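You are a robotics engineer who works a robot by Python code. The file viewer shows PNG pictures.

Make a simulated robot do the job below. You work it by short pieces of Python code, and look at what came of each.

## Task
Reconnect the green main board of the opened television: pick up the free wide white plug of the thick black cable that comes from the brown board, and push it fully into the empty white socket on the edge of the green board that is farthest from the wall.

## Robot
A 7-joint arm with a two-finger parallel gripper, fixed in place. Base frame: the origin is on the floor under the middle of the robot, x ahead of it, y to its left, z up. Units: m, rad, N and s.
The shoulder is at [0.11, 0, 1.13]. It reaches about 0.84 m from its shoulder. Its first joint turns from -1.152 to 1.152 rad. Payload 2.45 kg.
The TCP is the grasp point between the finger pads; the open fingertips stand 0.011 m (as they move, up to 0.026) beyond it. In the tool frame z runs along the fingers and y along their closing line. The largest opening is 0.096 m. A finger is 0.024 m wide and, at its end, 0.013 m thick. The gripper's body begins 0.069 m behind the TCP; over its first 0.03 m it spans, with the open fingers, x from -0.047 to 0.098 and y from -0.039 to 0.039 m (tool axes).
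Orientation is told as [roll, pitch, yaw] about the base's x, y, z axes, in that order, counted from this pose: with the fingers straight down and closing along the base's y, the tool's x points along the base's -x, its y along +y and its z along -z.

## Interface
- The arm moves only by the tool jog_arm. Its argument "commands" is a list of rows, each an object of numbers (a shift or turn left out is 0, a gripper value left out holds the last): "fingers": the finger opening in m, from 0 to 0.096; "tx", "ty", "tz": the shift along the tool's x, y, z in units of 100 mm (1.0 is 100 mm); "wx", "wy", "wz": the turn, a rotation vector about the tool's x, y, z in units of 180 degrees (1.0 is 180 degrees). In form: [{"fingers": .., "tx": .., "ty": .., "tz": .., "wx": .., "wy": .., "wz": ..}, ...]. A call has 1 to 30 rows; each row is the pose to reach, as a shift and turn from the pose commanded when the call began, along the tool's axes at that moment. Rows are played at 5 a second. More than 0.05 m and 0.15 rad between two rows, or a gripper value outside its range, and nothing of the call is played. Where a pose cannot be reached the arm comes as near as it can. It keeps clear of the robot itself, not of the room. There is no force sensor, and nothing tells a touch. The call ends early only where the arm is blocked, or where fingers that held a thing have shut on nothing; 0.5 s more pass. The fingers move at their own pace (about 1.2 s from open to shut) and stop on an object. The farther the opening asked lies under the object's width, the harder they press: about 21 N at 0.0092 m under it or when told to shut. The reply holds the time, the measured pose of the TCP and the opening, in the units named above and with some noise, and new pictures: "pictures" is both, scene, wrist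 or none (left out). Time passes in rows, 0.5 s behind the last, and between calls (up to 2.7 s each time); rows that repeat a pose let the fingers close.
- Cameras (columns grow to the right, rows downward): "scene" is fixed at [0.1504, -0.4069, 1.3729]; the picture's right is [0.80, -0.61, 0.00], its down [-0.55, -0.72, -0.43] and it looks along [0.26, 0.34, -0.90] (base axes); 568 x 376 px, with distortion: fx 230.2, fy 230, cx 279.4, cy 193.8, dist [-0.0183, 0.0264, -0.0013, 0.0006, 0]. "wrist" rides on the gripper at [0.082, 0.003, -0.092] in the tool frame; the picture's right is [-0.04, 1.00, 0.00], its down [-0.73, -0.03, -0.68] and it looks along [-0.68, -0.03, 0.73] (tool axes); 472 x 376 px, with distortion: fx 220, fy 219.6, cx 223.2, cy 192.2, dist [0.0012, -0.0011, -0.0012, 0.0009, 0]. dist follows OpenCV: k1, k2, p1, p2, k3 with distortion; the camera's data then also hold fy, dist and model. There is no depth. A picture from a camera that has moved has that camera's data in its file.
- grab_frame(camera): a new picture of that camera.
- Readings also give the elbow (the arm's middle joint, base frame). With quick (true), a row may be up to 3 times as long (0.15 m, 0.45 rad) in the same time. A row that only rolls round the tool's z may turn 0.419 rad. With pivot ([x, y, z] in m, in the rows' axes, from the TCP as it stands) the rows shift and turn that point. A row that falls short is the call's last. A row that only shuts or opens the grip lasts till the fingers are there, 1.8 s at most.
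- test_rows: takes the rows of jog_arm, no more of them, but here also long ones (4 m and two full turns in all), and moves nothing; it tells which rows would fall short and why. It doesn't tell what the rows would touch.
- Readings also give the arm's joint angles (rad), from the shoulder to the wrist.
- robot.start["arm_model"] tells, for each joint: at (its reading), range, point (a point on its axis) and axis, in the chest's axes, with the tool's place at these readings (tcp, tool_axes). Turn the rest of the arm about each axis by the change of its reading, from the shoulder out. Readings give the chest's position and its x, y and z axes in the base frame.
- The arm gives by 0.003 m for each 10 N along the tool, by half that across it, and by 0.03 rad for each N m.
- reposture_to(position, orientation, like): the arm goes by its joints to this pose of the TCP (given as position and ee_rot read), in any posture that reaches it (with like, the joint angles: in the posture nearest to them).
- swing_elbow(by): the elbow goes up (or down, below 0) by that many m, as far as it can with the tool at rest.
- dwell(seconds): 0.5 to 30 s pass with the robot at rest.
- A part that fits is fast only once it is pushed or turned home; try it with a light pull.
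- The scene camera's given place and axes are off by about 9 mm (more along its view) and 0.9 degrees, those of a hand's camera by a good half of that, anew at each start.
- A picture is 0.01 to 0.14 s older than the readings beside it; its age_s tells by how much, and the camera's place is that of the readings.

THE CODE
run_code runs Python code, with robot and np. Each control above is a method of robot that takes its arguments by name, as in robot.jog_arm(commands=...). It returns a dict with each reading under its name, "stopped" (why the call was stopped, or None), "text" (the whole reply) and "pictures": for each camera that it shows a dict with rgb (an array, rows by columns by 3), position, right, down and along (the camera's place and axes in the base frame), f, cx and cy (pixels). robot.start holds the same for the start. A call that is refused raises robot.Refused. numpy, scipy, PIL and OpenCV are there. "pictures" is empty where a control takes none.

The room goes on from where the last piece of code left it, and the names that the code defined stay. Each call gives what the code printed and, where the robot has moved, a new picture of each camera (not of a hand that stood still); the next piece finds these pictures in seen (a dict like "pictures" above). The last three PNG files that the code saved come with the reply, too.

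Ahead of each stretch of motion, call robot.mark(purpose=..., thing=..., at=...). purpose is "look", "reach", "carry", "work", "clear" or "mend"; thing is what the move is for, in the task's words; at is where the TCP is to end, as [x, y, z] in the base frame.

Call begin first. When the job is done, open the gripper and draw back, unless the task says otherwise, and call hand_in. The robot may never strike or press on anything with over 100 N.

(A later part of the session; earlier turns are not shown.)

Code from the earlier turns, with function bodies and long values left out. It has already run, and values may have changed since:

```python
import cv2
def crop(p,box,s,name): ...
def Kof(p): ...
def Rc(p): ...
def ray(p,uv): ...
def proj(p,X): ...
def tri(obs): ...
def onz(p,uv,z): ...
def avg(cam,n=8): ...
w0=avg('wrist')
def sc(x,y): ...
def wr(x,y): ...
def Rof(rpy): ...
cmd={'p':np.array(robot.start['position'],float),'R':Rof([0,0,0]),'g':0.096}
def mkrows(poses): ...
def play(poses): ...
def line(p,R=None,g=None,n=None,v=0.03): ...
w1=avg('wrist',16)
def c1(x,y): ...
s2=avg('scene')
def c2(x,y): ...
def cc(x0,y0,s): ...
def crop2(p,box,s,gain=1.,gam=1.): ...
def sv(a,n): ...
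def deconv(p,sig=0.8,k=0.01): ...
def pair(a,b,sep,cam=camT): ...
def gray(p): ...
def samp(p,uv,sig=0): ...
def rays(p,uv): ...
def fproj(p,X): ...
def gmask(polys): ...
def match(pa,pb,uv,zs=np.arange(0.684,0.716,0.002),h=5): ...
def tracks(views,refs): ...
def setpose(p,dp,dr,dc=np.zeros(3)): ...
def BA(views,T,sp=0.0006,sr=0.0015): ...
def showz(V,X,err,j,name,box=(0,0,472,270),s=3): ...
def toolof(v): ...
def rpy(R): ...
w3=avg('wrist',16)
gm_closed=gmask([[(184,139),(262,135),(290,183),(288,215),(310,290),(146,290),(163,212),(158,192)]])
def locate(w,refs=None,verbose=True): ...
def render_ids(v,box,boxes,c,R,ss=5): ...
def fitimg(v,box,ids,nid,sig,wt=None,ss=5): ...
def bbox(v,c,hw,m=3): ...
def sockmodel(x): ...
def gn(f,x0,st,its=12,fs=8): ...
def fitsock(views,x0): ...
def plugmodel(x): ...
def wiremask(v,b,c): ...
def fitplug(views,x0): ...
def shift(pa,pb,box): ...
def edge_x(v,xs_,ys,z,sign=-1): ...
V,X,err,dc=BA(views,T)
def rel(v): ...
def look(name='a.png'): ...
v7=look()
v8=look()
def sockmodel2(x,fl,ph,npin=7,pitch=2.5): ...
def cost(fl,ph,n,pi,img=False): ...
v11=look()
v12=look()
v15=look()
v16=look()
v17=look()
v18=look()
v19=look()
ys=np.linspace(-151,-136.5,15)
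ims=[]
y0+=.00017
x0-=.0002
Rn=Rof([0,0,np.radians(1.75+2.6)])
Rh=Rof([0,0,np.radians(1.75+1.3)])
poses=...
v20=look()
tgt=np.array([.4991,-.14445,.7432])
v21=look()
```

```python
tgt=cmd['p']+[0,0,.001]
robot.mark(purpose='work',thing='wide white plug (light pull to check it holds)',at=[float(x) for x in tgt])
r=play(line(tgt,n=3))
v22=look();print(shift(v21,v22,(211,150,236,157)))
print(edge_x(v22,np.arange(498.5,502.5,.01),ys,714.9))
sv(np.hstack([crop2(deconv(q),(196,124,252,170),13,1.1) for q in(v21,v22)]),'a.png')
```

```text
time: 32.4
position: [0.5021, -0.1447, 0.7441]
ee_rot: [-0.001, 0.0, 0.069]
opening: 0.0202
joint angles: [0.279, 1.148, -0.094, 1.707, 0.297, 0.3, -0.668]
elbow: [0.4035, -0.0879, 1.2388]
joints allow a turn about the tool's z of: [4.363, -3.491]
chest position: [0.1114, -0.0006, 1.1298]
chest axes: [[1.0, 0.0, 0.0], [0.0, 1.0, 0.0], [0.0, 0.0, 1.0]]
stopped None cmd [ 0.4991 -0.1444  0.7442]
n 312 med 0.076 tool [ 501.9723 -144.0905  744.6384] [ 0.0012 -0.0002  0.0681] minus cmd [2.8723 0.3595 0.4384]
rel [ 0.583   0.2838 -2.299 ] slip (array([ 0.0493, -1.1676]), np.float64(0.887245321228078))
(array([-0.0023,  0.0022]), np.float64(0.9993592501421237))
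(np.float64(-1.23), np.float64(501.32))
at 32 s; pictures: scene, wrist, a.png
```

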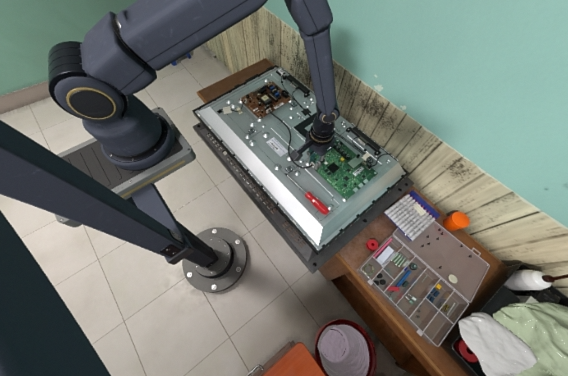

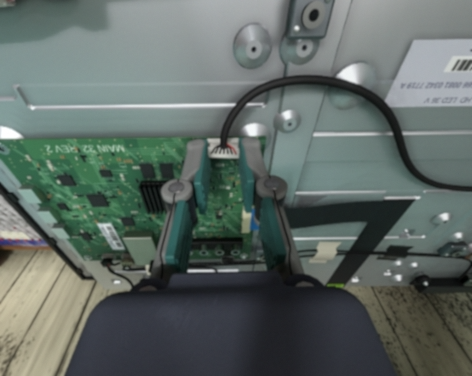

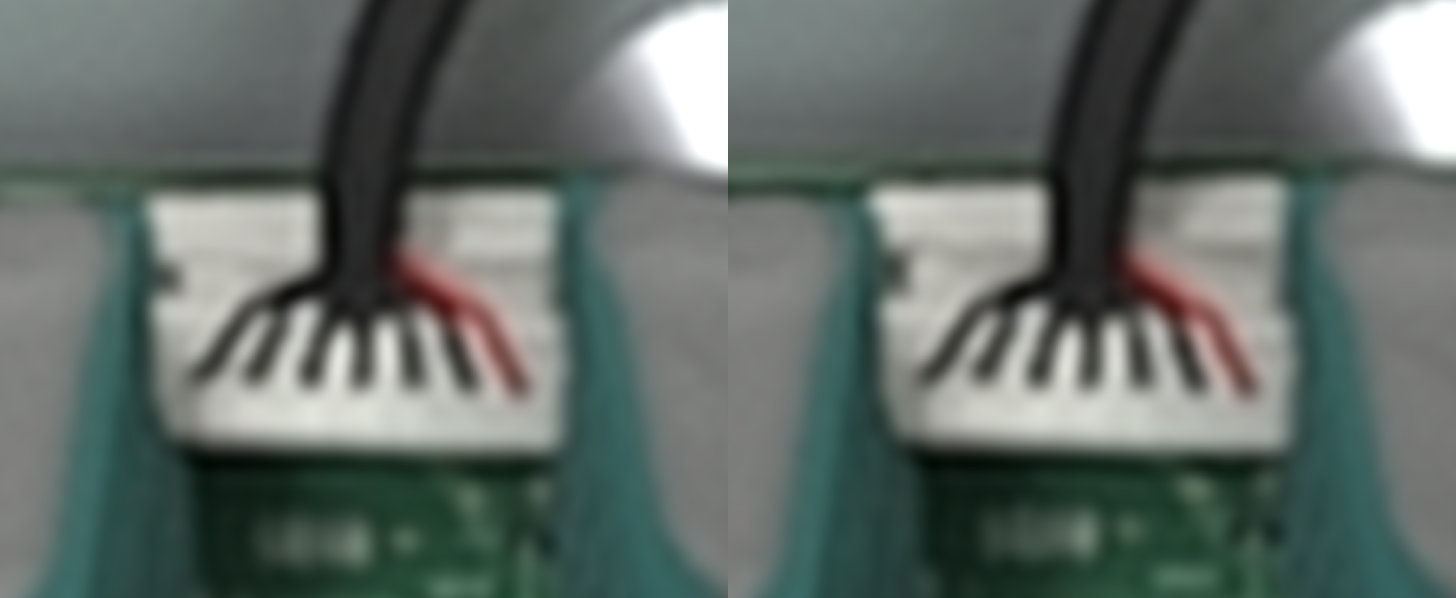

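```python
x0,y0=cmd['p'][:2];ya=0.0665;yb=ya+np.radians(3.4)
poses=[(np.array([x0,y0,z]),Rof([0,0,ya+(yb-ya)*s]),None) for z,s in((.7465,.25),(.752,.6),(.757,.9),(.758,1),(.7555,1),(.751,1),(.7482,1))]
robot.mark(purpose='mend',thing='wide white plug (lift clear, square it and set it to the socket again)',at=[float(x) for x in poses[-1][0]])
r=play(poses)
v23=look();print(shift(v22,v23,(211,150,236,157)))
p,R=toolof(v23);zt=p[2]*1000-28.6-.34
print(zt,edge_x(v23,np.arange(498.5,502.5,.01),ys,zt))
sv(np.hstack([crop2(deconv(q),(196,124,252,170),13,1.1) for q in(v15,v23)]),'a.png')
```

```text
time: 34.1
position: [0.5002, -0.1446, 0.7482]
ee_rot: [-0.001, -0.002, 0.126]
opening: 0.0202
joint angles: [0.288, 1.133, -0.086, 1.719, 0.267, 0.3, -0.705]
elbow: [0.4012, -0.0882, 1.2423]
joints allow a turn about the tool's z of: [4.363, -3.491]
chest position: [0.1114, -0.0006, 1.1298]
chest axes: [[1.0, 0.0, 0.0], [0.0, 1.0, 0.0], [0.0, 0.0, 1.0]]
stopped None cmd [ 0.4991 -0.1444  0.7482]
n 318 med 0.083 tool [ 501.0219 -144.6152  749.4915] [ 0.0017 -0.0011  0.1256] minus cmd [ 1.9219 -0.1652  1.2915]
rel [-0.365  -0.4839  2.5506] slip (array([ 0.0414, -1.1503]), np.float64(0.8626628375337323))
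(array([-0.0244,  0.0009]), np.float64(0.9961233338172973))
720.5514691830605 (np.float64(1.73), np.float64(499.82))
at 34 s; pictures: scene, wrist, a.png
```

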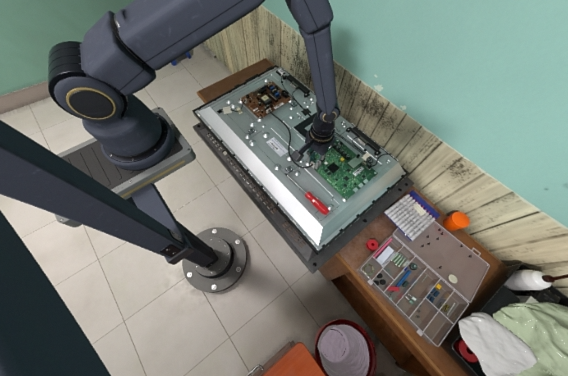

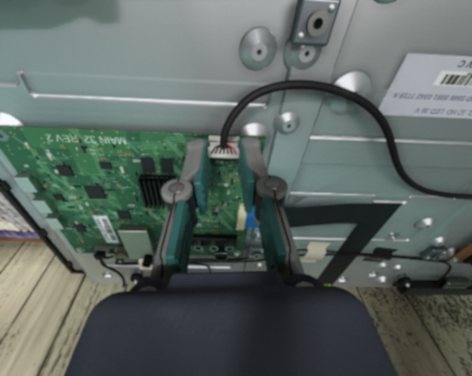

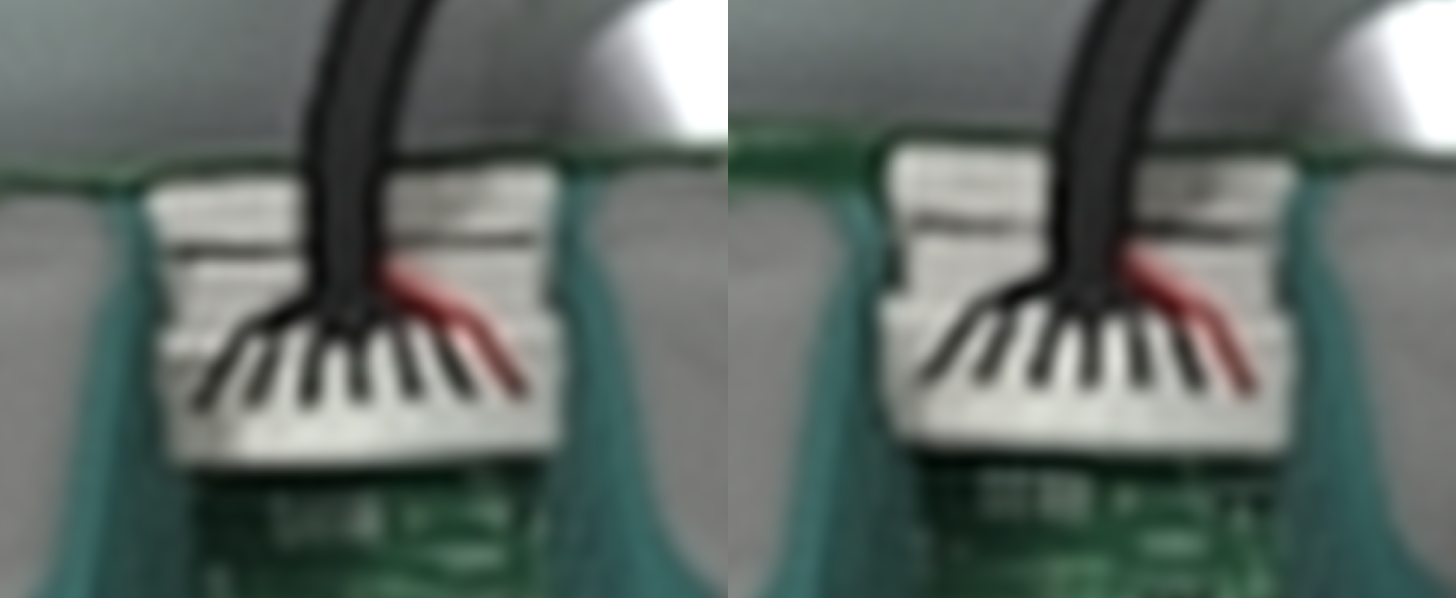

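```python
x0,y0=cmd['p'][:2]+np.array([.0008,.0005])
poses=[(np.array([x0,y0,z]),cmd['R'],None) for z in(.7475,.7463,.7448,.7432,.7420)]
robot.mark(purpose='work',thing='wide white plug into the empty white socket',at=[float(x) for x in poses[-1][0]])
r=play(poses)
v24=look();print(shift(v23,v24,(211,150,236,157)))
print(edge_x(v24,np.arange(498.5,502.5,.01),ys,714.9))
sv(np.hstack([crop2(deconv(q),(196,124,252,170),13,1.1) for q in(v23,v24)]),'a.png')
```

```text
time: 35.3
position: [0.5011, -0.1445, 0.745]
ee_rot: [-0.002, -0.004, 0.126]
opening: 0.0202
joint angles: [0.286, 1.143, -0.086, 1.709, 0.267, 0.297, -0.702]
elbow: [0.3992, -0.0879, 1.2378]
joints allow a turn about the tool's z of: [4.363, -3.491]
chest position: [0.1113, -0.0006, 1.1298]
chest axes: [[1.0, 0.0, 0.0001], [0.0, 1.0, 0.0], [-0.0001, 0.0, 1.0]]
stopped None cmd [ 0.4999 -0.144   0.742 ]
n 312 med 0.078 tool [ 502.9185 -144.2963  746.2412] [-0.0003 -0.0034  0.1255] minus cmd [ 3.0185 -0.3463  4.2412]
rel [ 1.6278 -0.2278 -0.7117] slip (array([ 0.0276, -1.1626]), np.float64(0.8610123548991461))
(array([-0.0107,  0.0073]), np.float64(0.9992703116179708))
(np.float64(-0.0), np.float64(502.49))
at 35 s; pictures: scene, wrist, a.png
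```

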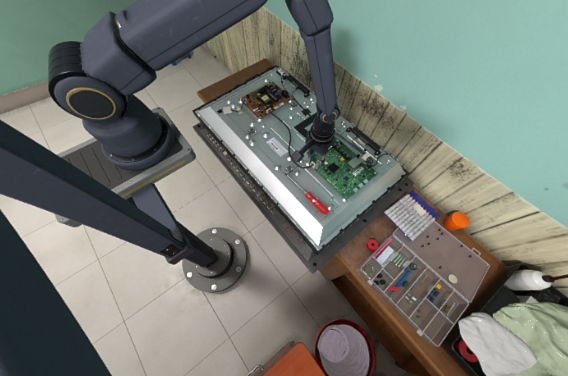

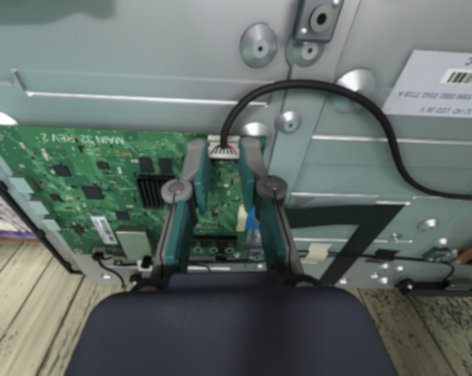

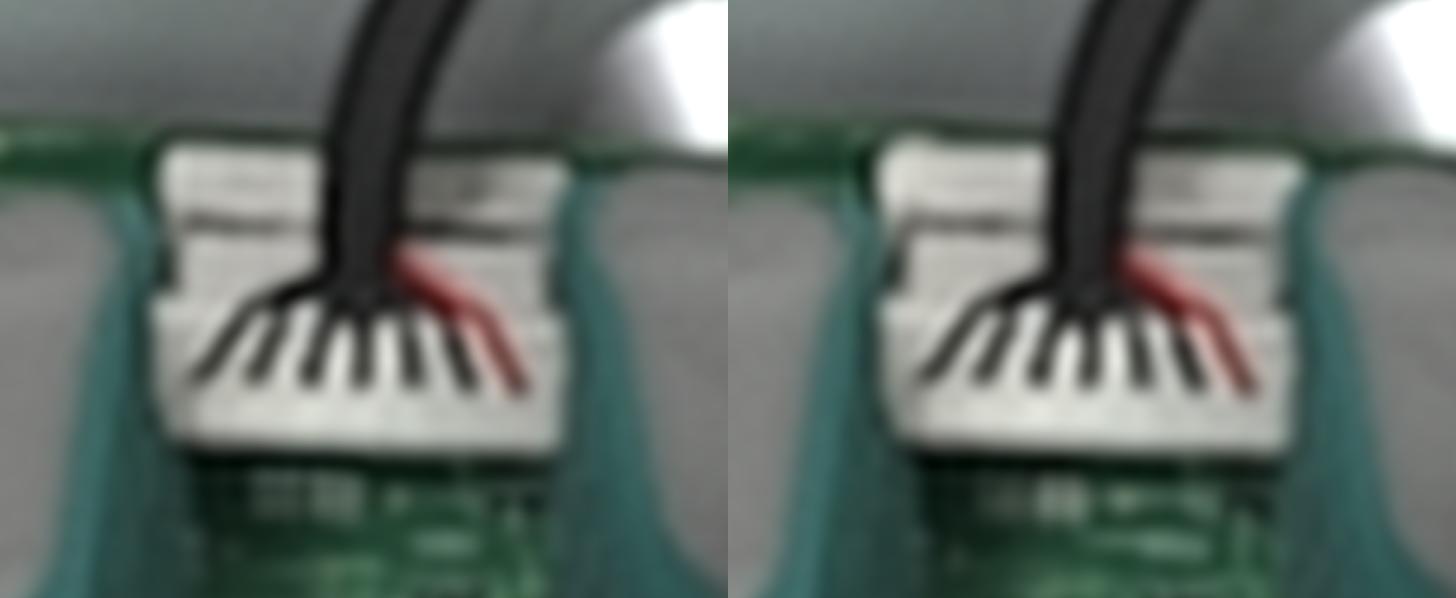

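```python
x0,y0=cmd['p'][:2];y0+=.0002
poses=[(np.array([x0+dx,y0,z]),cmd['R'],None) for dx,z in((-.0002,.7443),(-.0007,.7446),(-.0011,.7444),(-.0011,.7434),(-.0010,.7423))]
robot.mark(purpose='mend',thing='wide white plug (off the rim into the socket)',at=[float(x) for x in poses[-1][0]])
r=play(poses)
v25=look();print(shift(v23,v25,(211,150,236,157)))
print(edge_x(v25,np.arange(498.5,504.5,.01),ys,714.9))
sv(np.hstack([crop2(deconv(q),(196,124,252,170),13,1.1) for q in(v24,v25)]),'a.png')
```

```text
time: 36.5
position: [0.5016, -0.1433, 0.7431]
ee_rot: [-0.001, -0.002, 0.126]
opening: 0.0202
joint angles: [0.288, 1.148, -0.082, 1.71, 0.267, 0.291, -0.702]
elbow: [0.4022, -0.0916, 1.2362]
joints allow a turn about the tool's z of: [4.363, -3.491]
chest position: [0.1114, -0.0006, 1.1298]
chest axes: [[1.0, 0.0, 0.0], [0.0, 1.0, 0.0], [0.0, 0.0, 1.0]]
stopped None cmd [ 0.4989 -0.1438  0.7423]
n 302 med 0.082 tool [ 501.3915 -143.6554  743.9349] [ 0.0008 -0.002   0.1257] minus cmd [2.4915 0.0946 1.6349]
rel [ 0.0434  0.445  -3.011 ] slip (array([ 0.027 , -1.1445]), np.float64(0.8612432489327644))
(array([-0.011 ,  0.0124]), np.float64(0.9988269713808378))
(np.float64(1.97), np.float64(500.34))
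at 36 s; pictures: scene, wrist, a.png
```

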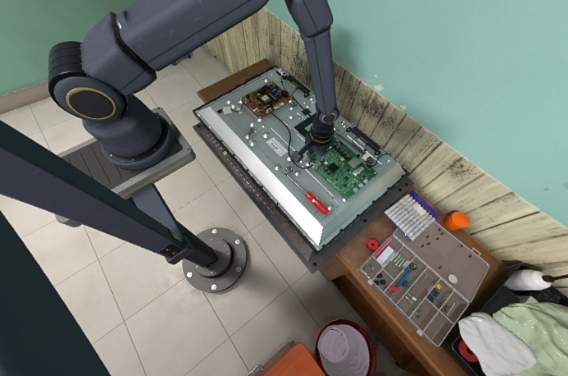

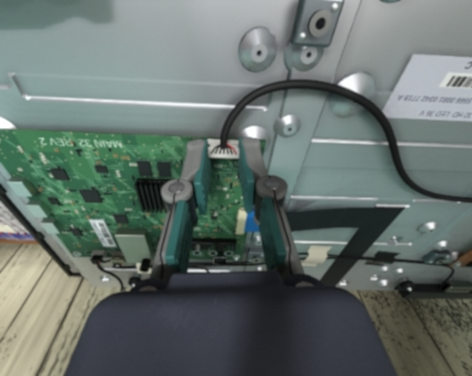

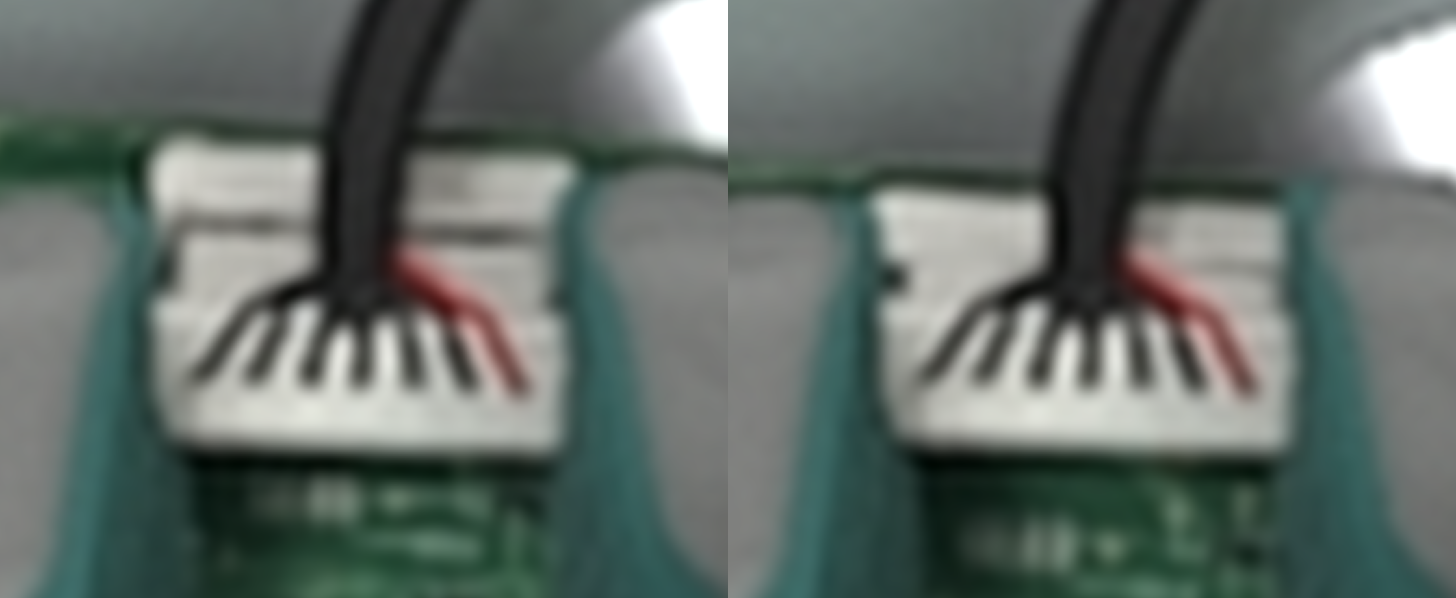

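```python
x0,y0=cmd['p'][:2]+np.array([.0003,-.0004])
poses=[(np.array([x0,y0,z]),cmd['R'],None) for z in(.7423,.7410,.7390,.7370,.7352,.7350,.7350)]
robot.mark(purpose='work',thing='wide white plug into the empty white socket',at=[float(x) for x in poses[-1][0]])
r=play(poses)
v26=look();print(shift(v25,v26,(211,150,236,157)))
print(edge_x(v26,np.arange(498.5,504.5,.01),ys,714.9))
sv(np.hstack([crop2(deconv(q),(196,124,252,170),13,1.1) for q in(v25,v26)]),'a.png')
```

```text
time: 37.9
position: [0.5017, -0.1433, 0.7427]
ee_rot: [-0.006, 0.0, 0.125]
opening: 0.0202
joint angles: [0.279, 1.15, -0.089, 1.709, 0.267, 0.291, -0.696]
elbow: [0.4023, -0.0877, 1.2361]
joints allow a turn about the tool's z of: [4.363, -3.491]
chest position: [0.1111, -0.0005, 1.1298]
chest axes: [[1.0, 0.0, 0.0003], [0.0, 1.0, -0.0001], [-0.0003, 0.0001, 1.0]]
stopped None cmd [ 0.4992 -0.1442  0.735 ]
n 303 med 0.085 tool [ 501.4992 -143.5071  743.501 ] [-0.0044  0.0001  0.1248] minus cmd [2.2992 0.6429 8.501 ]
rel [ 0.0963  0.393  -3.4395] slip (array([ 0.0361, -1.1042]), np.float64(0.8668869828469421))
(array([ 0.0201, -0.0042]), np.float64(0.9981747740910276))
(np.float64(2.13), np.float64(500.1))
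at 38 s; pictures: scene, wrist, a.png
```

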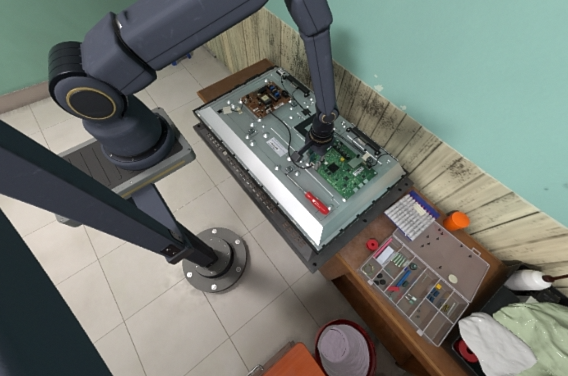

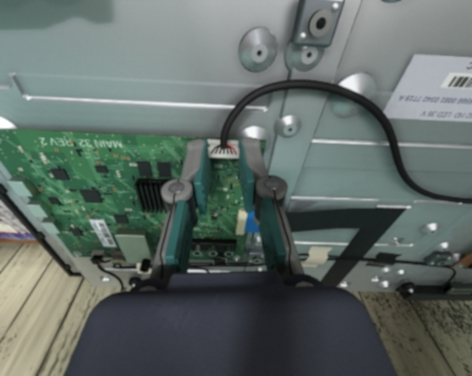

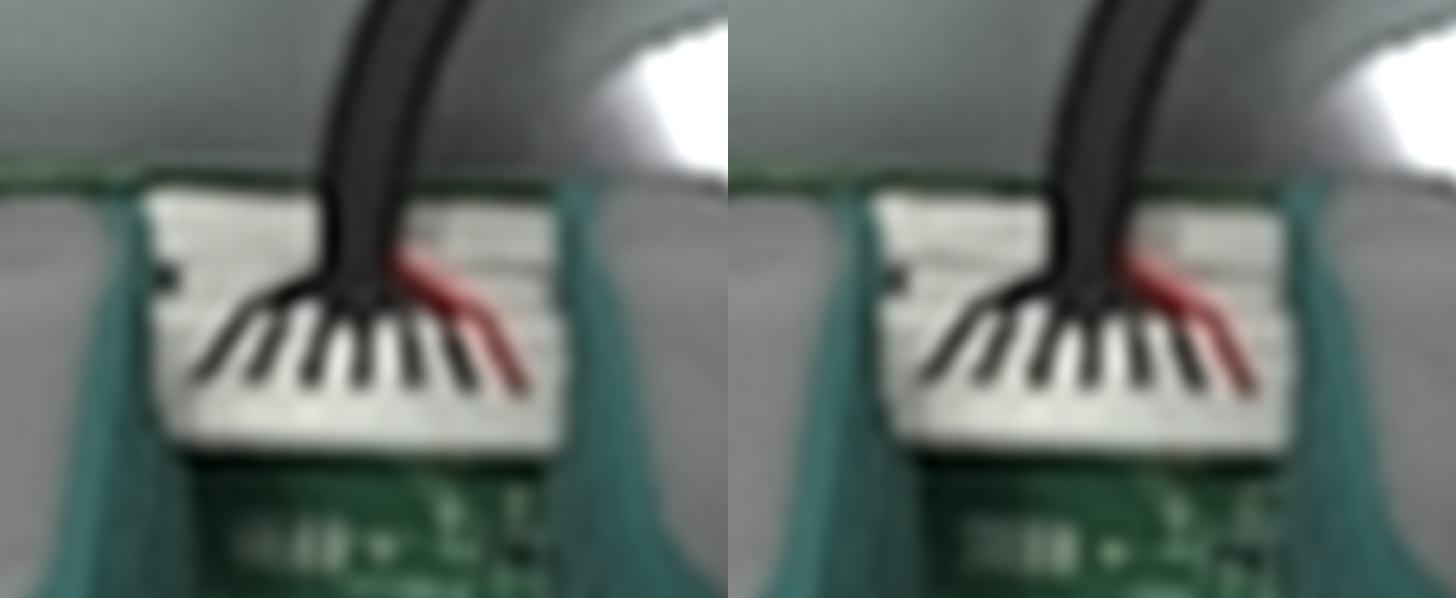

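```python
x0,y0=cmd['p'][:2];Ra=cmd['R'];Rb=Rof([0,0,.075]);Rn=Rof([0,0,.0305])
poses=[(np.array([x0,y0,z]),Ra,None) for z in(.7375,.741,.7423)]+[(np.array([x0,y0,.7423]),Ra,0.027)]
poses+=[(np.array([x0,y0,.746]),Ra,None),(np.array([x0,y0,.7505]),Rb,None),(np.array([x0,y0-.0003,.752]),Rn,None),(np.array([x0,y0-.0003,.752]),Rn,0.009)]
robot.mark(purpose='mend',thing='wide white plug (fingertips onto its top)',at=[float(x) for x in poses[-1][0]])
r=play(poses)
v27=look()
sv(np.hstack([crop2(deconv(q),(196,124,252,170),13,1.1) for q in(v26,v27)]),'a.png')
```

```text
time: 40.9
position: [0.5011, -0.1438, 0.7537]
ee_rot: [-0.001, -0.002, 0.035]
opening: 0.0084
joint angles: [0.276, 1.122, -0.099, 1.726, 0.3, 0.305, -0.641]
elbow: [0.4001, -0.0848, 1.2465]
joints allow a turn about the tool's z of: [4.363, -3.491]
chest position: [0.1114, -0.0006, 1.1298]
chest axes: [[1.0, 0.0, 0.0], [0.0, 1.0, 0.0], [0.0, 0.0, 1.0]]
stopped None cmd [ 0.4992 -0.1444  0.752 ]
n 323 med 0.07 tool [ 501.3376 -144.5743  753.5974] [-0.0004 -0.0026  0.0347] minus cmd [ 2.1376 -0.1243  1.5974]
rel [ 0.064  -0.1049  6.648 ] slip (array([17.2701,  0.0779]), np.float64(0.49539512673165986))
at 41 s; pictures: scene, wrist, a.png
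```

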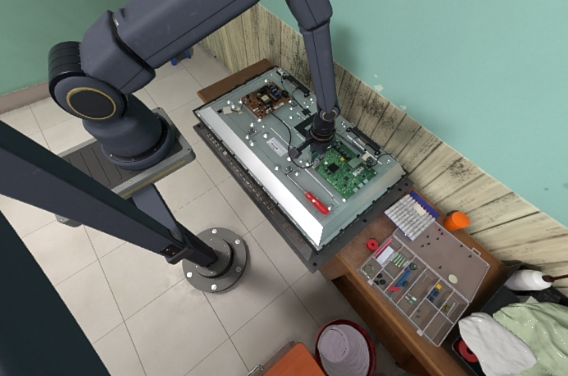

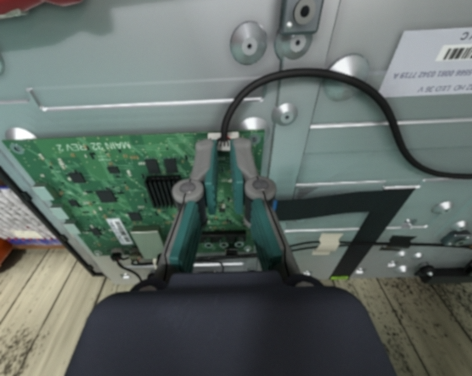

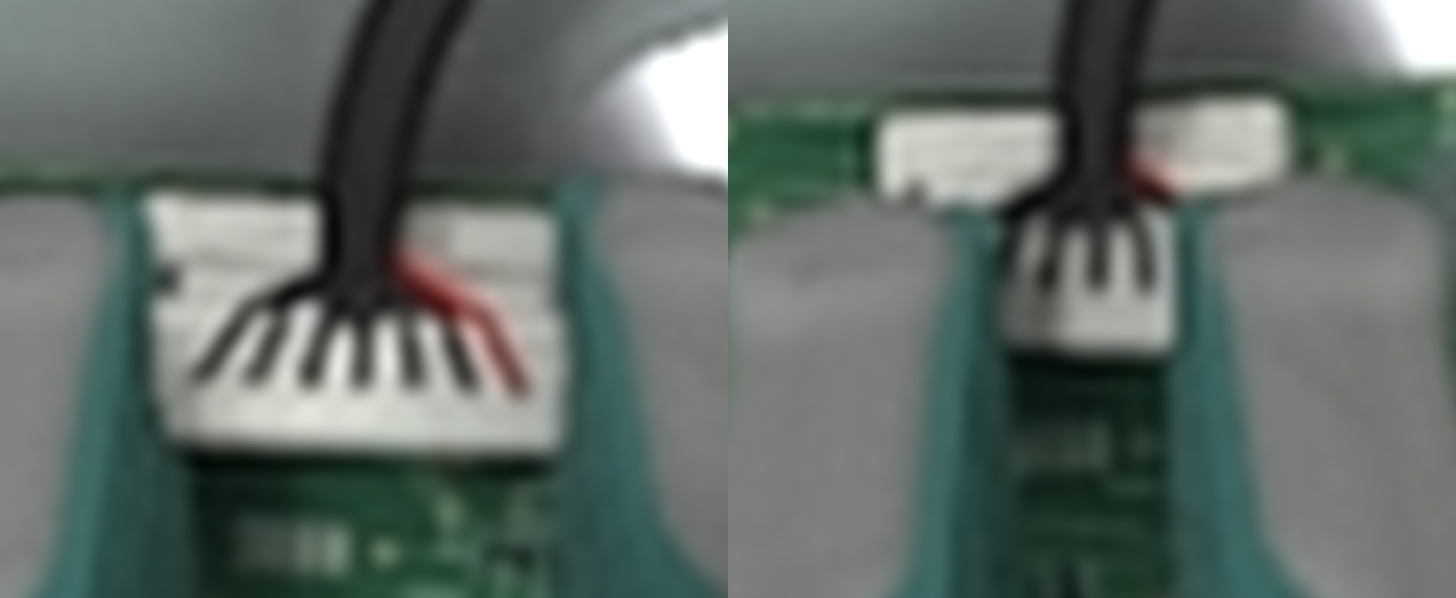

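```python
yc=np.linspace(-145.5,-141.5,7)
print(edge_x(v27,np.arange(498,503,.01),yc,714.9))
x0,y0=cmd['p'][:2]
poses=[(np.array([x0,y0,z]),cmd['R'],None) for z in(.7505,.7485,.7465,.7450,.7445)]
robot.mark(purpose='work',thing='wide white plug (press it home from the top)',at=[float(x) for x in poses[-1][0]])
r=play(poses)
v28=look()
print(edge_x(v28,np.arange(498,503,.01),yc,714.9))
sv(np.hstack([crop2(deconv(q),(196,124,252,170),13,1.1) for q in(v27,v28)]),'a.png')
```

```text
(np.float64(-2.24), np.float64(500.7))
time: 42.1
position: [0.5012, -0.1441, 0.7492]
ee_rot: [-0.001, -0.002, 0.035]
opening: 0.0084
joint angles: [0.276, 1.136, -0.098, 1.716, 0.3, 0.302, -0.639]
elbow: [0.4002, -0.0859, 1.2393]
joints allow a turn about the tool's z of: [4.363, -3.491]
chest position: [0.1112, -0.0005, 1.1298]
chest axes: [[1.0, 0.0, 0.0002], [0.0, 1.0, -0.0001], [-0.0002, 0.0001, 1.0]]
stopped None cmd [ 0.4992 -0.1444  0.7445]
n 321 med 0.074 tool [ 501.8946 -144.1705  749.2814] [ 0.0003 -0.0023  0.0346] minus cmd [2.6946 0.2795 4.7814]
rel [0.6069 0.3239 2.3341] slip (array([17.7391,  2.5808]), np.float64(0.48818940605974837))
(np.float64(-3.84), np.float64(500.47))
at 42 s; pictures: scene, wrist, a.png
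```

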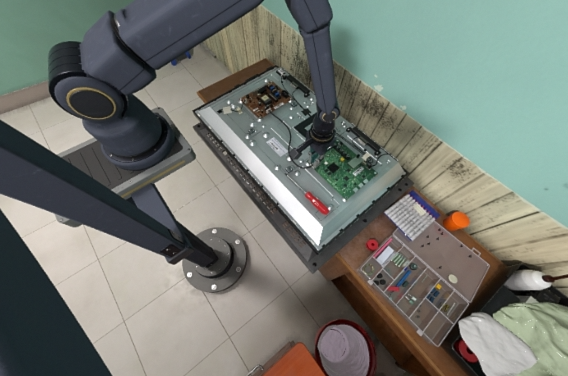

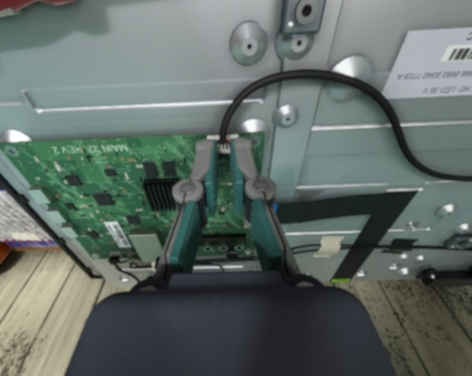

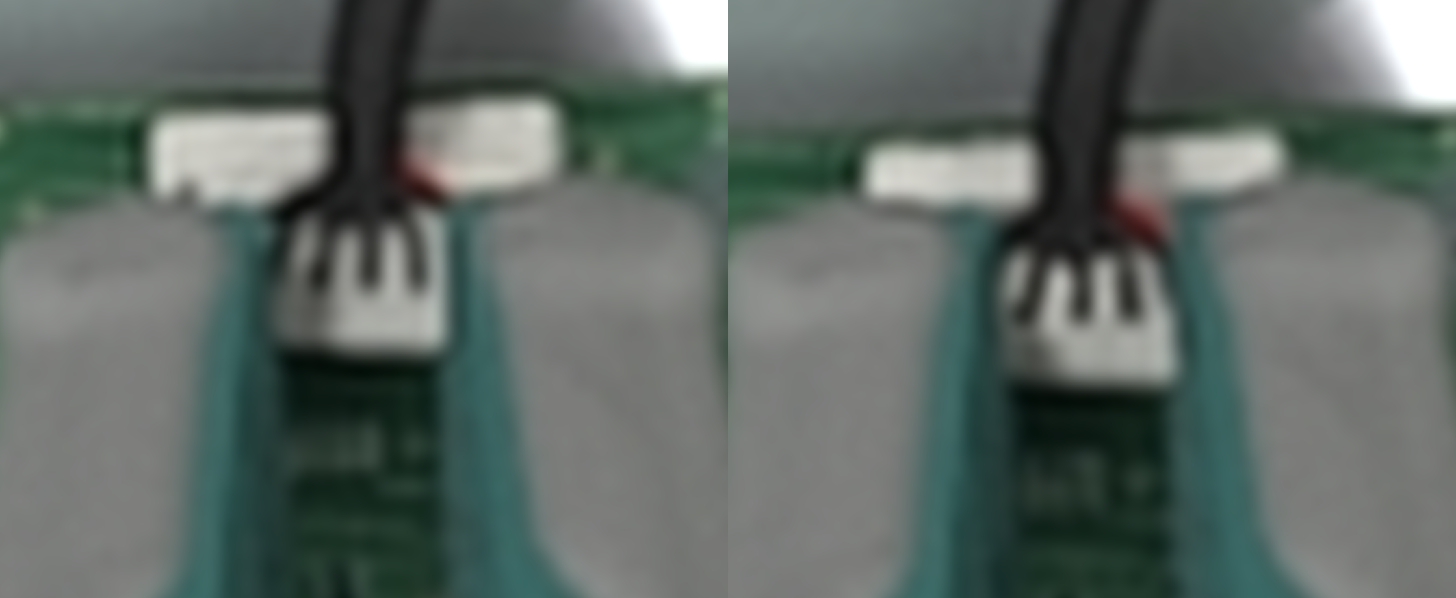

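```python
x0,y0=cmd['p'][:2]
poses=[(np.array([x0,y0,z]),cmd['R'],None) for z in(.7432,.7415,.7398,.7386,.7386,.7386)]
robot.mark(purpose='work',thing='wide white plug (press it home from the top)',at=[float(x) for x in poses[-1][0]])
r=play(poses)
v29=look()
print(edge_x(v29,np.arange(498,503,.01),yc,714.9))
sv(np.hstack([crop2(deconv(q),(196,124,252,170),13,1.1) for q in(v28,v29)]),'a.png')
```

```text
time: 43.4
position: [0.5013, -0.1444, 0.7488]
ee_rot: [0.0, 0.002, 0.035]
opening: 0.0089
joint angles: [0.276, 1.138, -0.099, 1.71, 0.298, 0.309, -0.637]
elbow: [0.404, -0.087, 1.2402]
joints allow a turn about the tool's z of: [4.363, -3.491]
chest position: [0.111, -0.0005, 1.1298]
chest axes: [[1.0, 0.0, 0.0004], [0.0, 1.0, -0.0001], [-0.0004, 0.0001, 1.0]]
stopped None cmd [ 0.4992 -0.1444  0.7386]
n 325 med 0.068 tool [ 502.0571 -144.3561  748.9554] [0.0011 0.0017 0.0346] minus cmd [ 2.8571  0.0939 10.3554]
rel [0.6182 0.1657 2.0268] slip (array([18.0245,  2.4152]), np.float64(0.49539431264788336))
(np.float64(-1.75), np.float64(500.48))
at 43 s; pictures: scene, wrist, a.png
```

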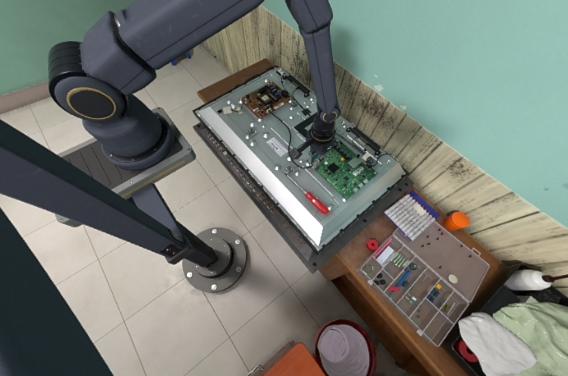

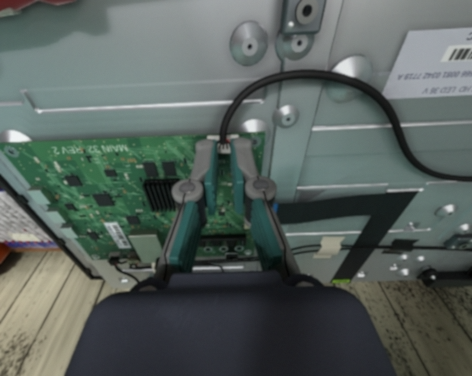

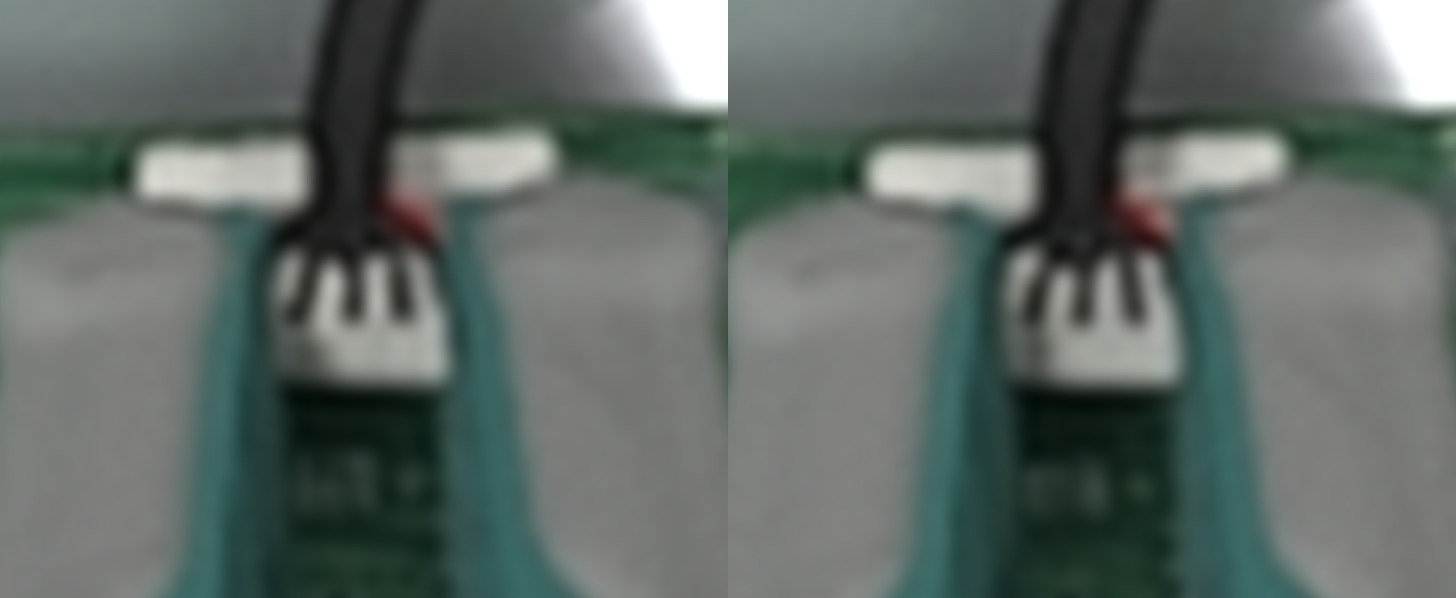

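```python
x0,y0=cmd['p'][:2]
poses=[(np.array([x0,y0,z]),cmd['R'],None) for z in(.7368,.7352,.7352,.7352)]
robot.mark(purpose='work',thing='wide white plug (press it home from the top)',at=[float(x) for x in poses[-1][0]])
r=play(poses)
v30=look();print(edge_x(v30,np.arange(498,503,.01),yc,714.9))
poses=[(np.array([x0,y0,z]),cmd['R'],None) for z in(.739,.744,.748,.7497)]+[(np.array([x0,y0,.7497]),cmd['R'],0.028)]
robot.mark(purpose='reach',thing='wide white plug (take it again for the pull check)',at=[float(x0),float(y0),0.745])
r=play(poses)
gm_open=w3['m']
def look2(prev):
    w=avg('wrist',16);w['m']=gm_open&gm_closed;v=locate(w)
    print('far edge',edge_x(v,np.arange(498.5,504.5,.01),ys,714.9))
    sv(np.hstack([crop2(deconv(q),(196,124,252,170),13,1.0) for q in(prev,v)]),'a.png');return v
v31=look2(v17)
```

```text
time: 44.3
position: [0.5014, -0.1444, 0.7487]
ee_rot: [0.0, 0.003, 0.035]
opening: 0.0089
joint angles: [0.274, 1.14, -0.101, 1.707, 0.298, 0.312, -0.635]
elbow: [0.404, -0.087, 1.2402]
joints allow a turn about the tool's z of: [4.363, -3.491]
chest position: [0.1109, -0.0004, 1.1299]
chest axes: [[1.0, 0.0, 0.0005], [0.0, 1.0, -0.0001], [-0.0005, 0.0001, 1.0]]
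stopped None cmd [ 0.4992 -0.1444  0.7352]
n 315 med 0.071 tool [ 502.1389 -144.4489  748.8602] [0.0017 0.0034 0.0346] minus cmd [ 2.9389  0.0011 13.6602]
rel [0.6352 0.0904 1.9399] slip (array([18.1547,  2.2685]), np.float64(0.4943360113971784))
(np.float64(-1.38), np.float64(500.46))
time: 45.8
position: [0.4993, -0.1438, 0.7522]
ee_rot: [-0.002, 0.0, 0.035]
opening: 0.0285
joint angles: [0.276, 1.129, -0.098, 1.721, 0.297, 0.305, -0.635]
elbow: [0.4009, -0.0858, 1.2428]
joints allow a turn about the tool's z of: [4.363, -3.491]
chest position: [0.1114, -0.0006, 1.1298]
chest axes: [[1.0, 0.0, 0.0], [0.0, 1.0, 0.0], [0.0, 0.0, 1.0]]
stopped None cmd [ 0.4992 -0.1444  0.7497]
n 316 med 0.064 tool [ 501.2144 -143.8655  750.9927] [ 0.0005 -0.0001  0.0346] minus cmd [2.0144 0.5845 1.2927]
far edge (np.float64(-2.28), np.float64(500.49))
at 46 s; pictures: scene, wrist, a.png
```

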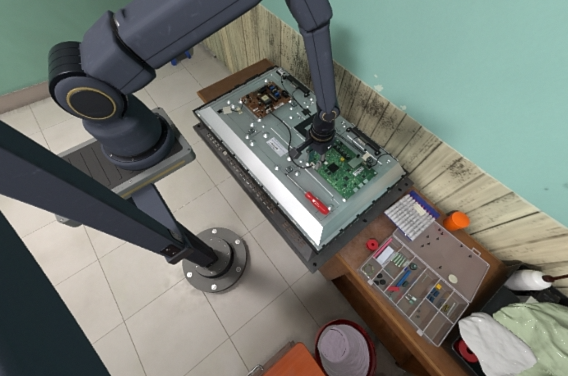

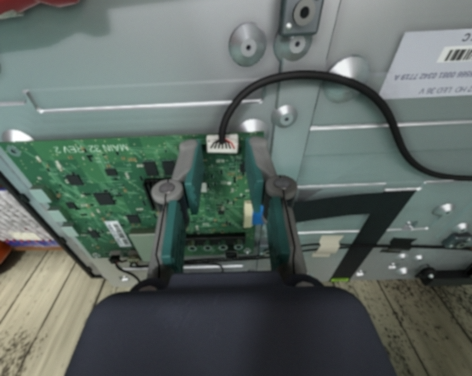

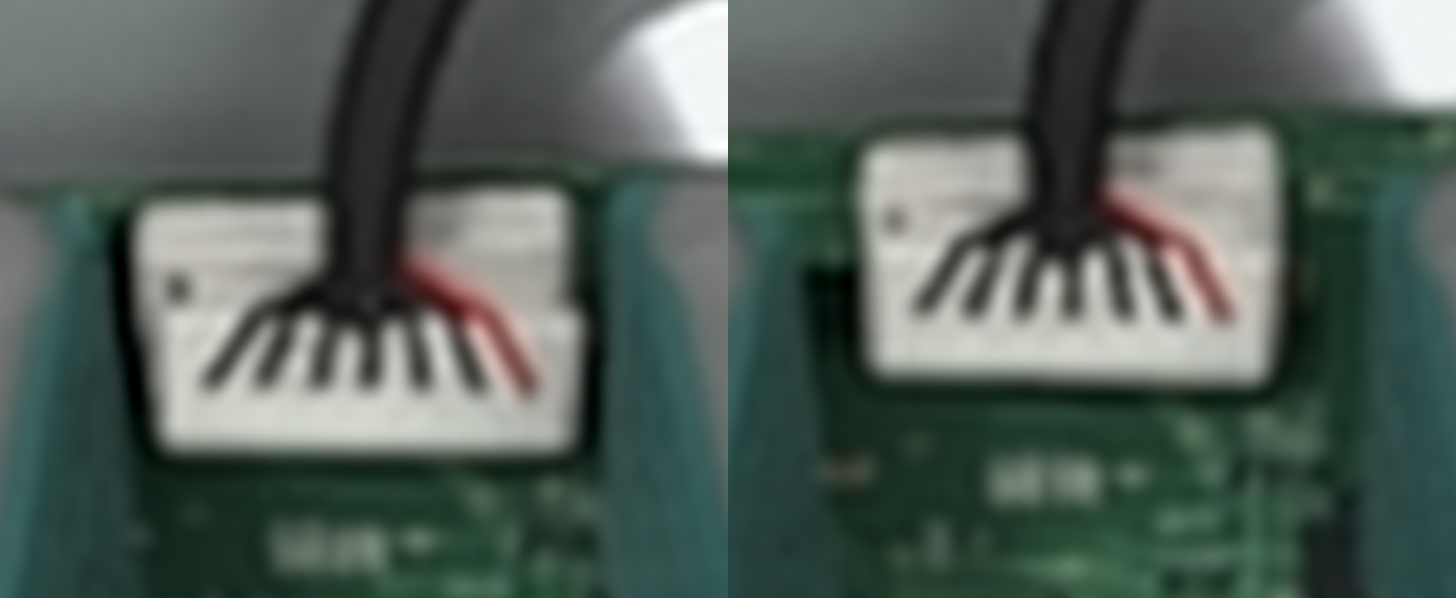

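```python
def edge_y(v,yy,xx,z,sign):
    out=[]
    for x in xx:
        P=np.c_[np.full(len(yy),x),yy,np.full(len(yy),z)]/1000
        out.append(yy[np.argmax(np.gradient(samp(v,fproj(v,P),0.5))*sign)])
    return np.mean(out)
def plug_y(v):
    a=edge_y(v,np.arange(-155.5,-152,.01),[498,498.5,499],714.9,1);b=edge_y(v,np.arange(-135.2,-132,.01),[498,498.5,499],714.9,-1);return round((a+b)/2,2),round(b-a,2)
print(plug_y(v17),plug_y(v31))
py=plug_y(v31)[0]/1000
Rn=Rof([0,0,np.radians(-2.5)-0.004]);Ract=Rof([0,0,np.radians(-2.5)])
goal=np.array([.4968,py,.7149])-Ract@np.array([.0045,.0010,.0312])
tgt=goal-np.array([.0025,.0002,.0013]);print(goal,tgt)
robot.mark(purpose='reach',thing='wide white plug (take it again for the pull check)',at=[float(x) for x in tgt])
r=play(line(tgt,R=Rn,n=3))
v32=look2(v31);print(plug_y(v32));p,R=toolof(v32);print(R.T@(np.array([.4968,py,.7149])-p)*1000)
```

```text
(np.float64(-143.49), np.float64(20.62)) (np.float64(-143.99), np.float64(20.74))
[ 0.5013 -0.1452  0.7461] [ 0.4988 -0.1454  0.7448]
time: 46.7
position: [0.5008, -0.1455, 0.745]
ee_rot: [-0.003, 0.0, -0.045]
opening: 0.0285
joint angles: [0.271, 1.145, -0.108, 1.709, 0.33, 0.305, -0.586]
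elbow: [0.4012, -0.0877, 1.2356]
joints allow a turn about the tool's z of: [4.189, -3.665]
chest position: [0.1114, -0.0006, 1.1298]
chest axes: [[1.0, 0.0, 0.0], [0.0, 1.0, 0.0], [0.0, 0.0, 1.0]]
stopped None cmd [ 0.4988 -0.1454  0.7448]
n 276 med 0.077 tool [ 501.6147 -145.7178  746.2187] [ 0.0003 -0.0002 -0.0452] minus cmd [ 2.8626 -0.3325  1.4187]
far edge (np.float64(-2.2), np.float64(500.64))
(np.float64(-143.95), np.float64(20.58))
[ 4.8933  1.4998 31.3182]
at 47 s; pictures: scene, wrist, a.png
```

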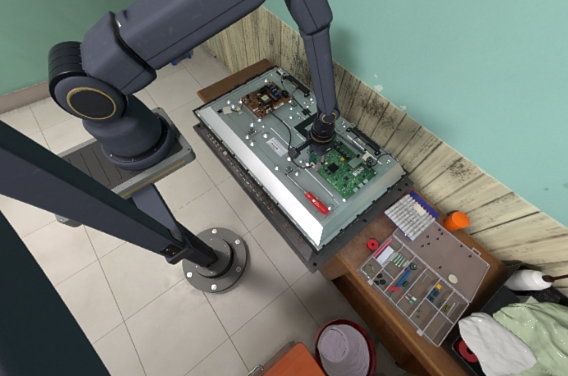

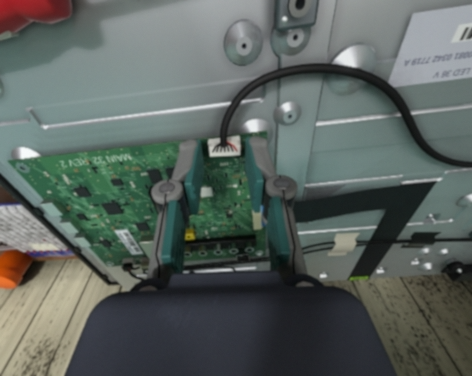

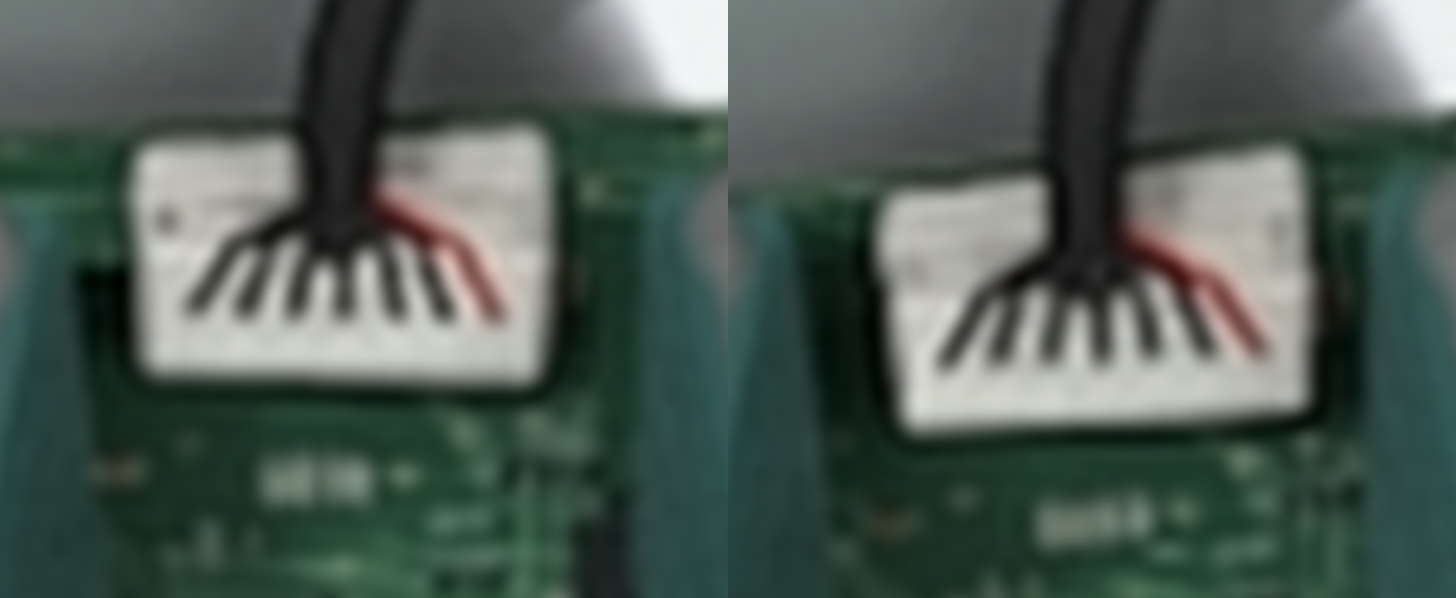

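```python
tgt=cmd['p']+[0,.0004,0]
robot.mark(purpose='reach',thing='wide white plug (take it again for the pull check)',at=[float(x) for x in tgt])
r=play([(tgt,cmd['R'],None),(tgt,cmd['R'],0.009)])
v33=look2(v32)
tgt=cmd['p']+[0,0,.0014]
robot.mark(purpose='work',thing='wide white plug (light pull to check it holds)',at=[float(x) for x in tgt])
r=play(line(tgt,n=3))
v34=look2(v33);print(shift(v33,v34,(211,148,236,155)))
```

```text
time: 47.8
position: [0.5001, -0.1453, 0.7458]
ee_rot: [-0.003, 0.0, -0.045]
opening: 0.0197
joint angles: [0.271, 1.143, -0.106, 1.714, 0.332, 0.302, -0.586]
elbow: [0.4021, -0.0833, 1.2396]
joints allow a turn about the tool's z of: [4.189, -3.665]
chest position: [0.1114, -0.0006, 1.1298]
chest axes: [[1.0, 0.0, 0.0], [0.0, 1.0, 0.0], [0.0, 0.0, 1.0]]
stopped None cmd [ 0.4988 -0.145   0.7448]
n 282 med 0.081 tool [ 500.6815 -144.9407  746.2127] [ 0.0002 -0.     -0.045 ] minus cmd [1.9294 0.0446 1.4127]
far edge (np.float64(-2.02), np.float64(500.58))
time: 48.5
position: [0.5001, -0.1453, 0.7458]
ee_rot: [-0.003, 0.0, -0.045]
opening: 0.0197
joint angles: [0.271, 1.143, -0.106, 1.714, 0.332, 0.3, -0.586]
elbow: [0.4021, -0.0833, 1.2396]
joints allow a turn about the tool's z of: [4.189, -3.665]
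chest position: [0.1114, -0.0006, 1.1298]
chest axes: [[1.0, 0.0, 0.0], [0.0, 1.0, 0.0], [0.0, 0.0, 1.0]]
stopped None cmd [ 0.4988 -0.145   0.7462]
n 285 med 0.087 tool [ 500.652  -144.9413  746.2397] [ 0.0001 -0.0007 -0.045 ] minus cmd [1.8999 0.044  0.0397]
far edge (np.float64(-1.99), np.float64(500.6))
(array([0.0032, 0.0092]), np.float64(0.9974587304123281))
at 49 s; pictures: scene, wrist, a.png
```

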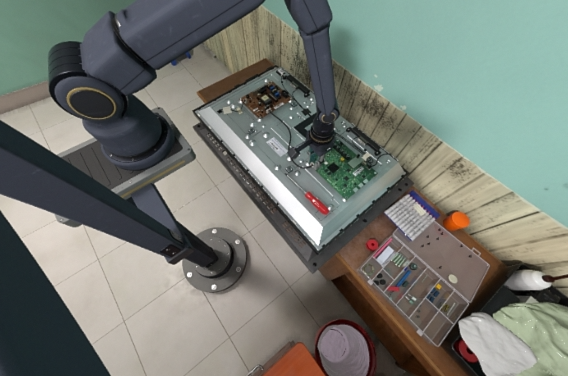

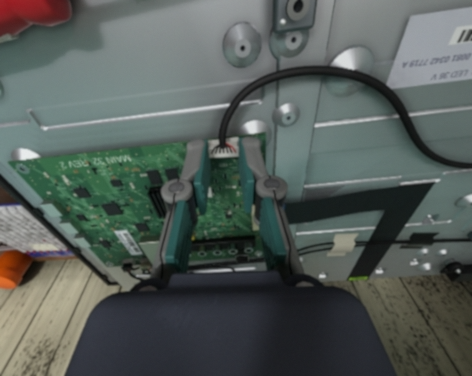

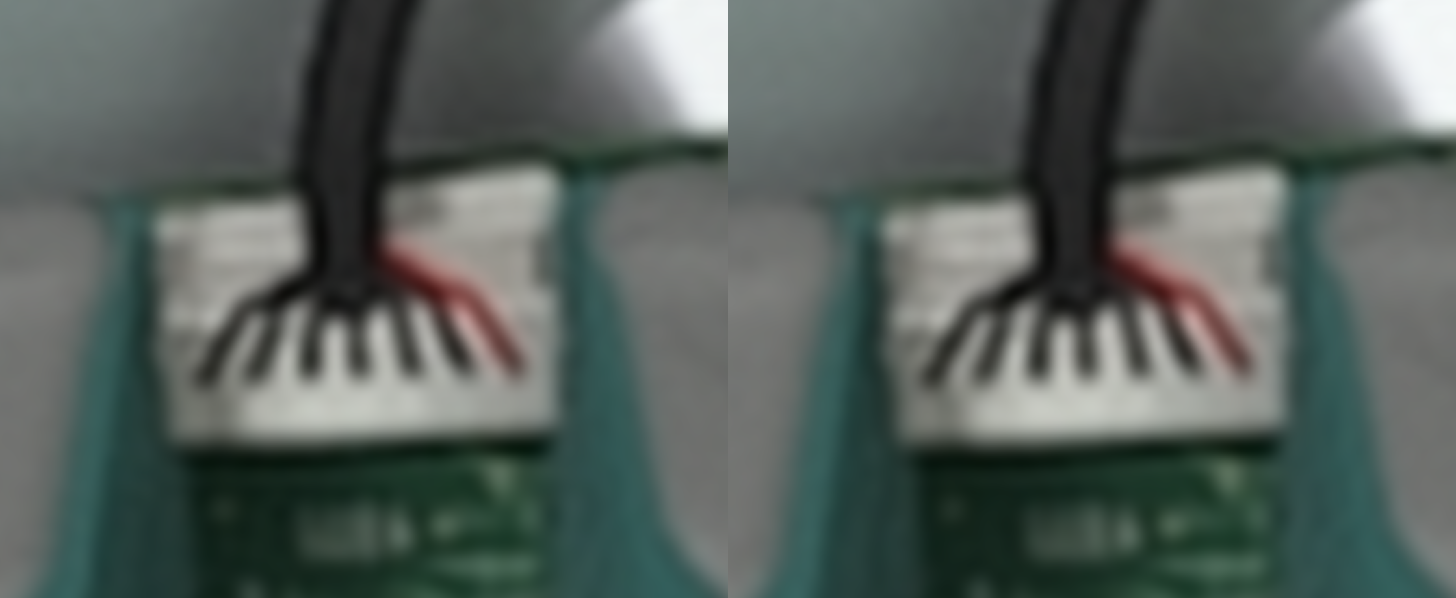

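```python
tgt=cmd['p']+[-0.02,0,0.11]
robot.mark(purpose='clear',thing='wide white plug',at=[float(x) for x in tgt])
a=cmd['p'].copy()
poses=[(a,cmd['R'],0.04)]
for s in(.06,.22,.48,.74,.93,1):poses.append((a+np.array([-0.02*s*s,0,0.11*s]),cmd['R'],0.04 if s<.2 else 0.07))
r=play(poses)
w=avg('wrist',16);w['m']=w1['m']&w0['m'];v35=locate(w)
print('far edge',edge_x(v35,np.arange(498.5,504.5,.01),ys,714.9),plug_y(v35))
u=fproj(v35,[.4968,-.144,.712])[0].astype(int)
sv(crop2(deconv(v35),(u[0]-45,u[1]-35,u[0]+45,u[1]+30),12),'a.png')
s9=avg('scene');sv(np.hstack([crop2(s,(190,50,420,280),3) for s in(s2,s9)]),'b.png')
```

```text
time: 51.0
position: [0.4794, -0.144, 0.8576]
ee_rot: [-0.003, -0.002, -0.045]
opening: 0.0698
joint angles: [0.243, 0.81, -0.164, 1.922, 0.284, 0.429, -0.571]
elbow: [0.3544, -0.0641, 1.3322]
joints allow a turn about the tool's z of: [4.363, -3.665]
chest position: [0.1114, -0.0006, 1.1298]
chest axes: [[1.0, 0.0, 0.0], [0.0, 1.0, 0.0], [0.0, 0.0, 1.0]]
stopped None cmd [ 0.4788 -0.145   0.8562]
n 255 med 0.12 tool [ 480.6162 -145.0412  857.9246] [-0.0006 -0.0017 -0.0447] minus cmd [ 1.8641 -0.0558  1.7246]
far edge (np.float64(-1.81), np.float64(500.59)) (np.float64(-143.78), np.float64(20.68))
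at 51 s; pictures: scene, wrist, a.png, b.png
```

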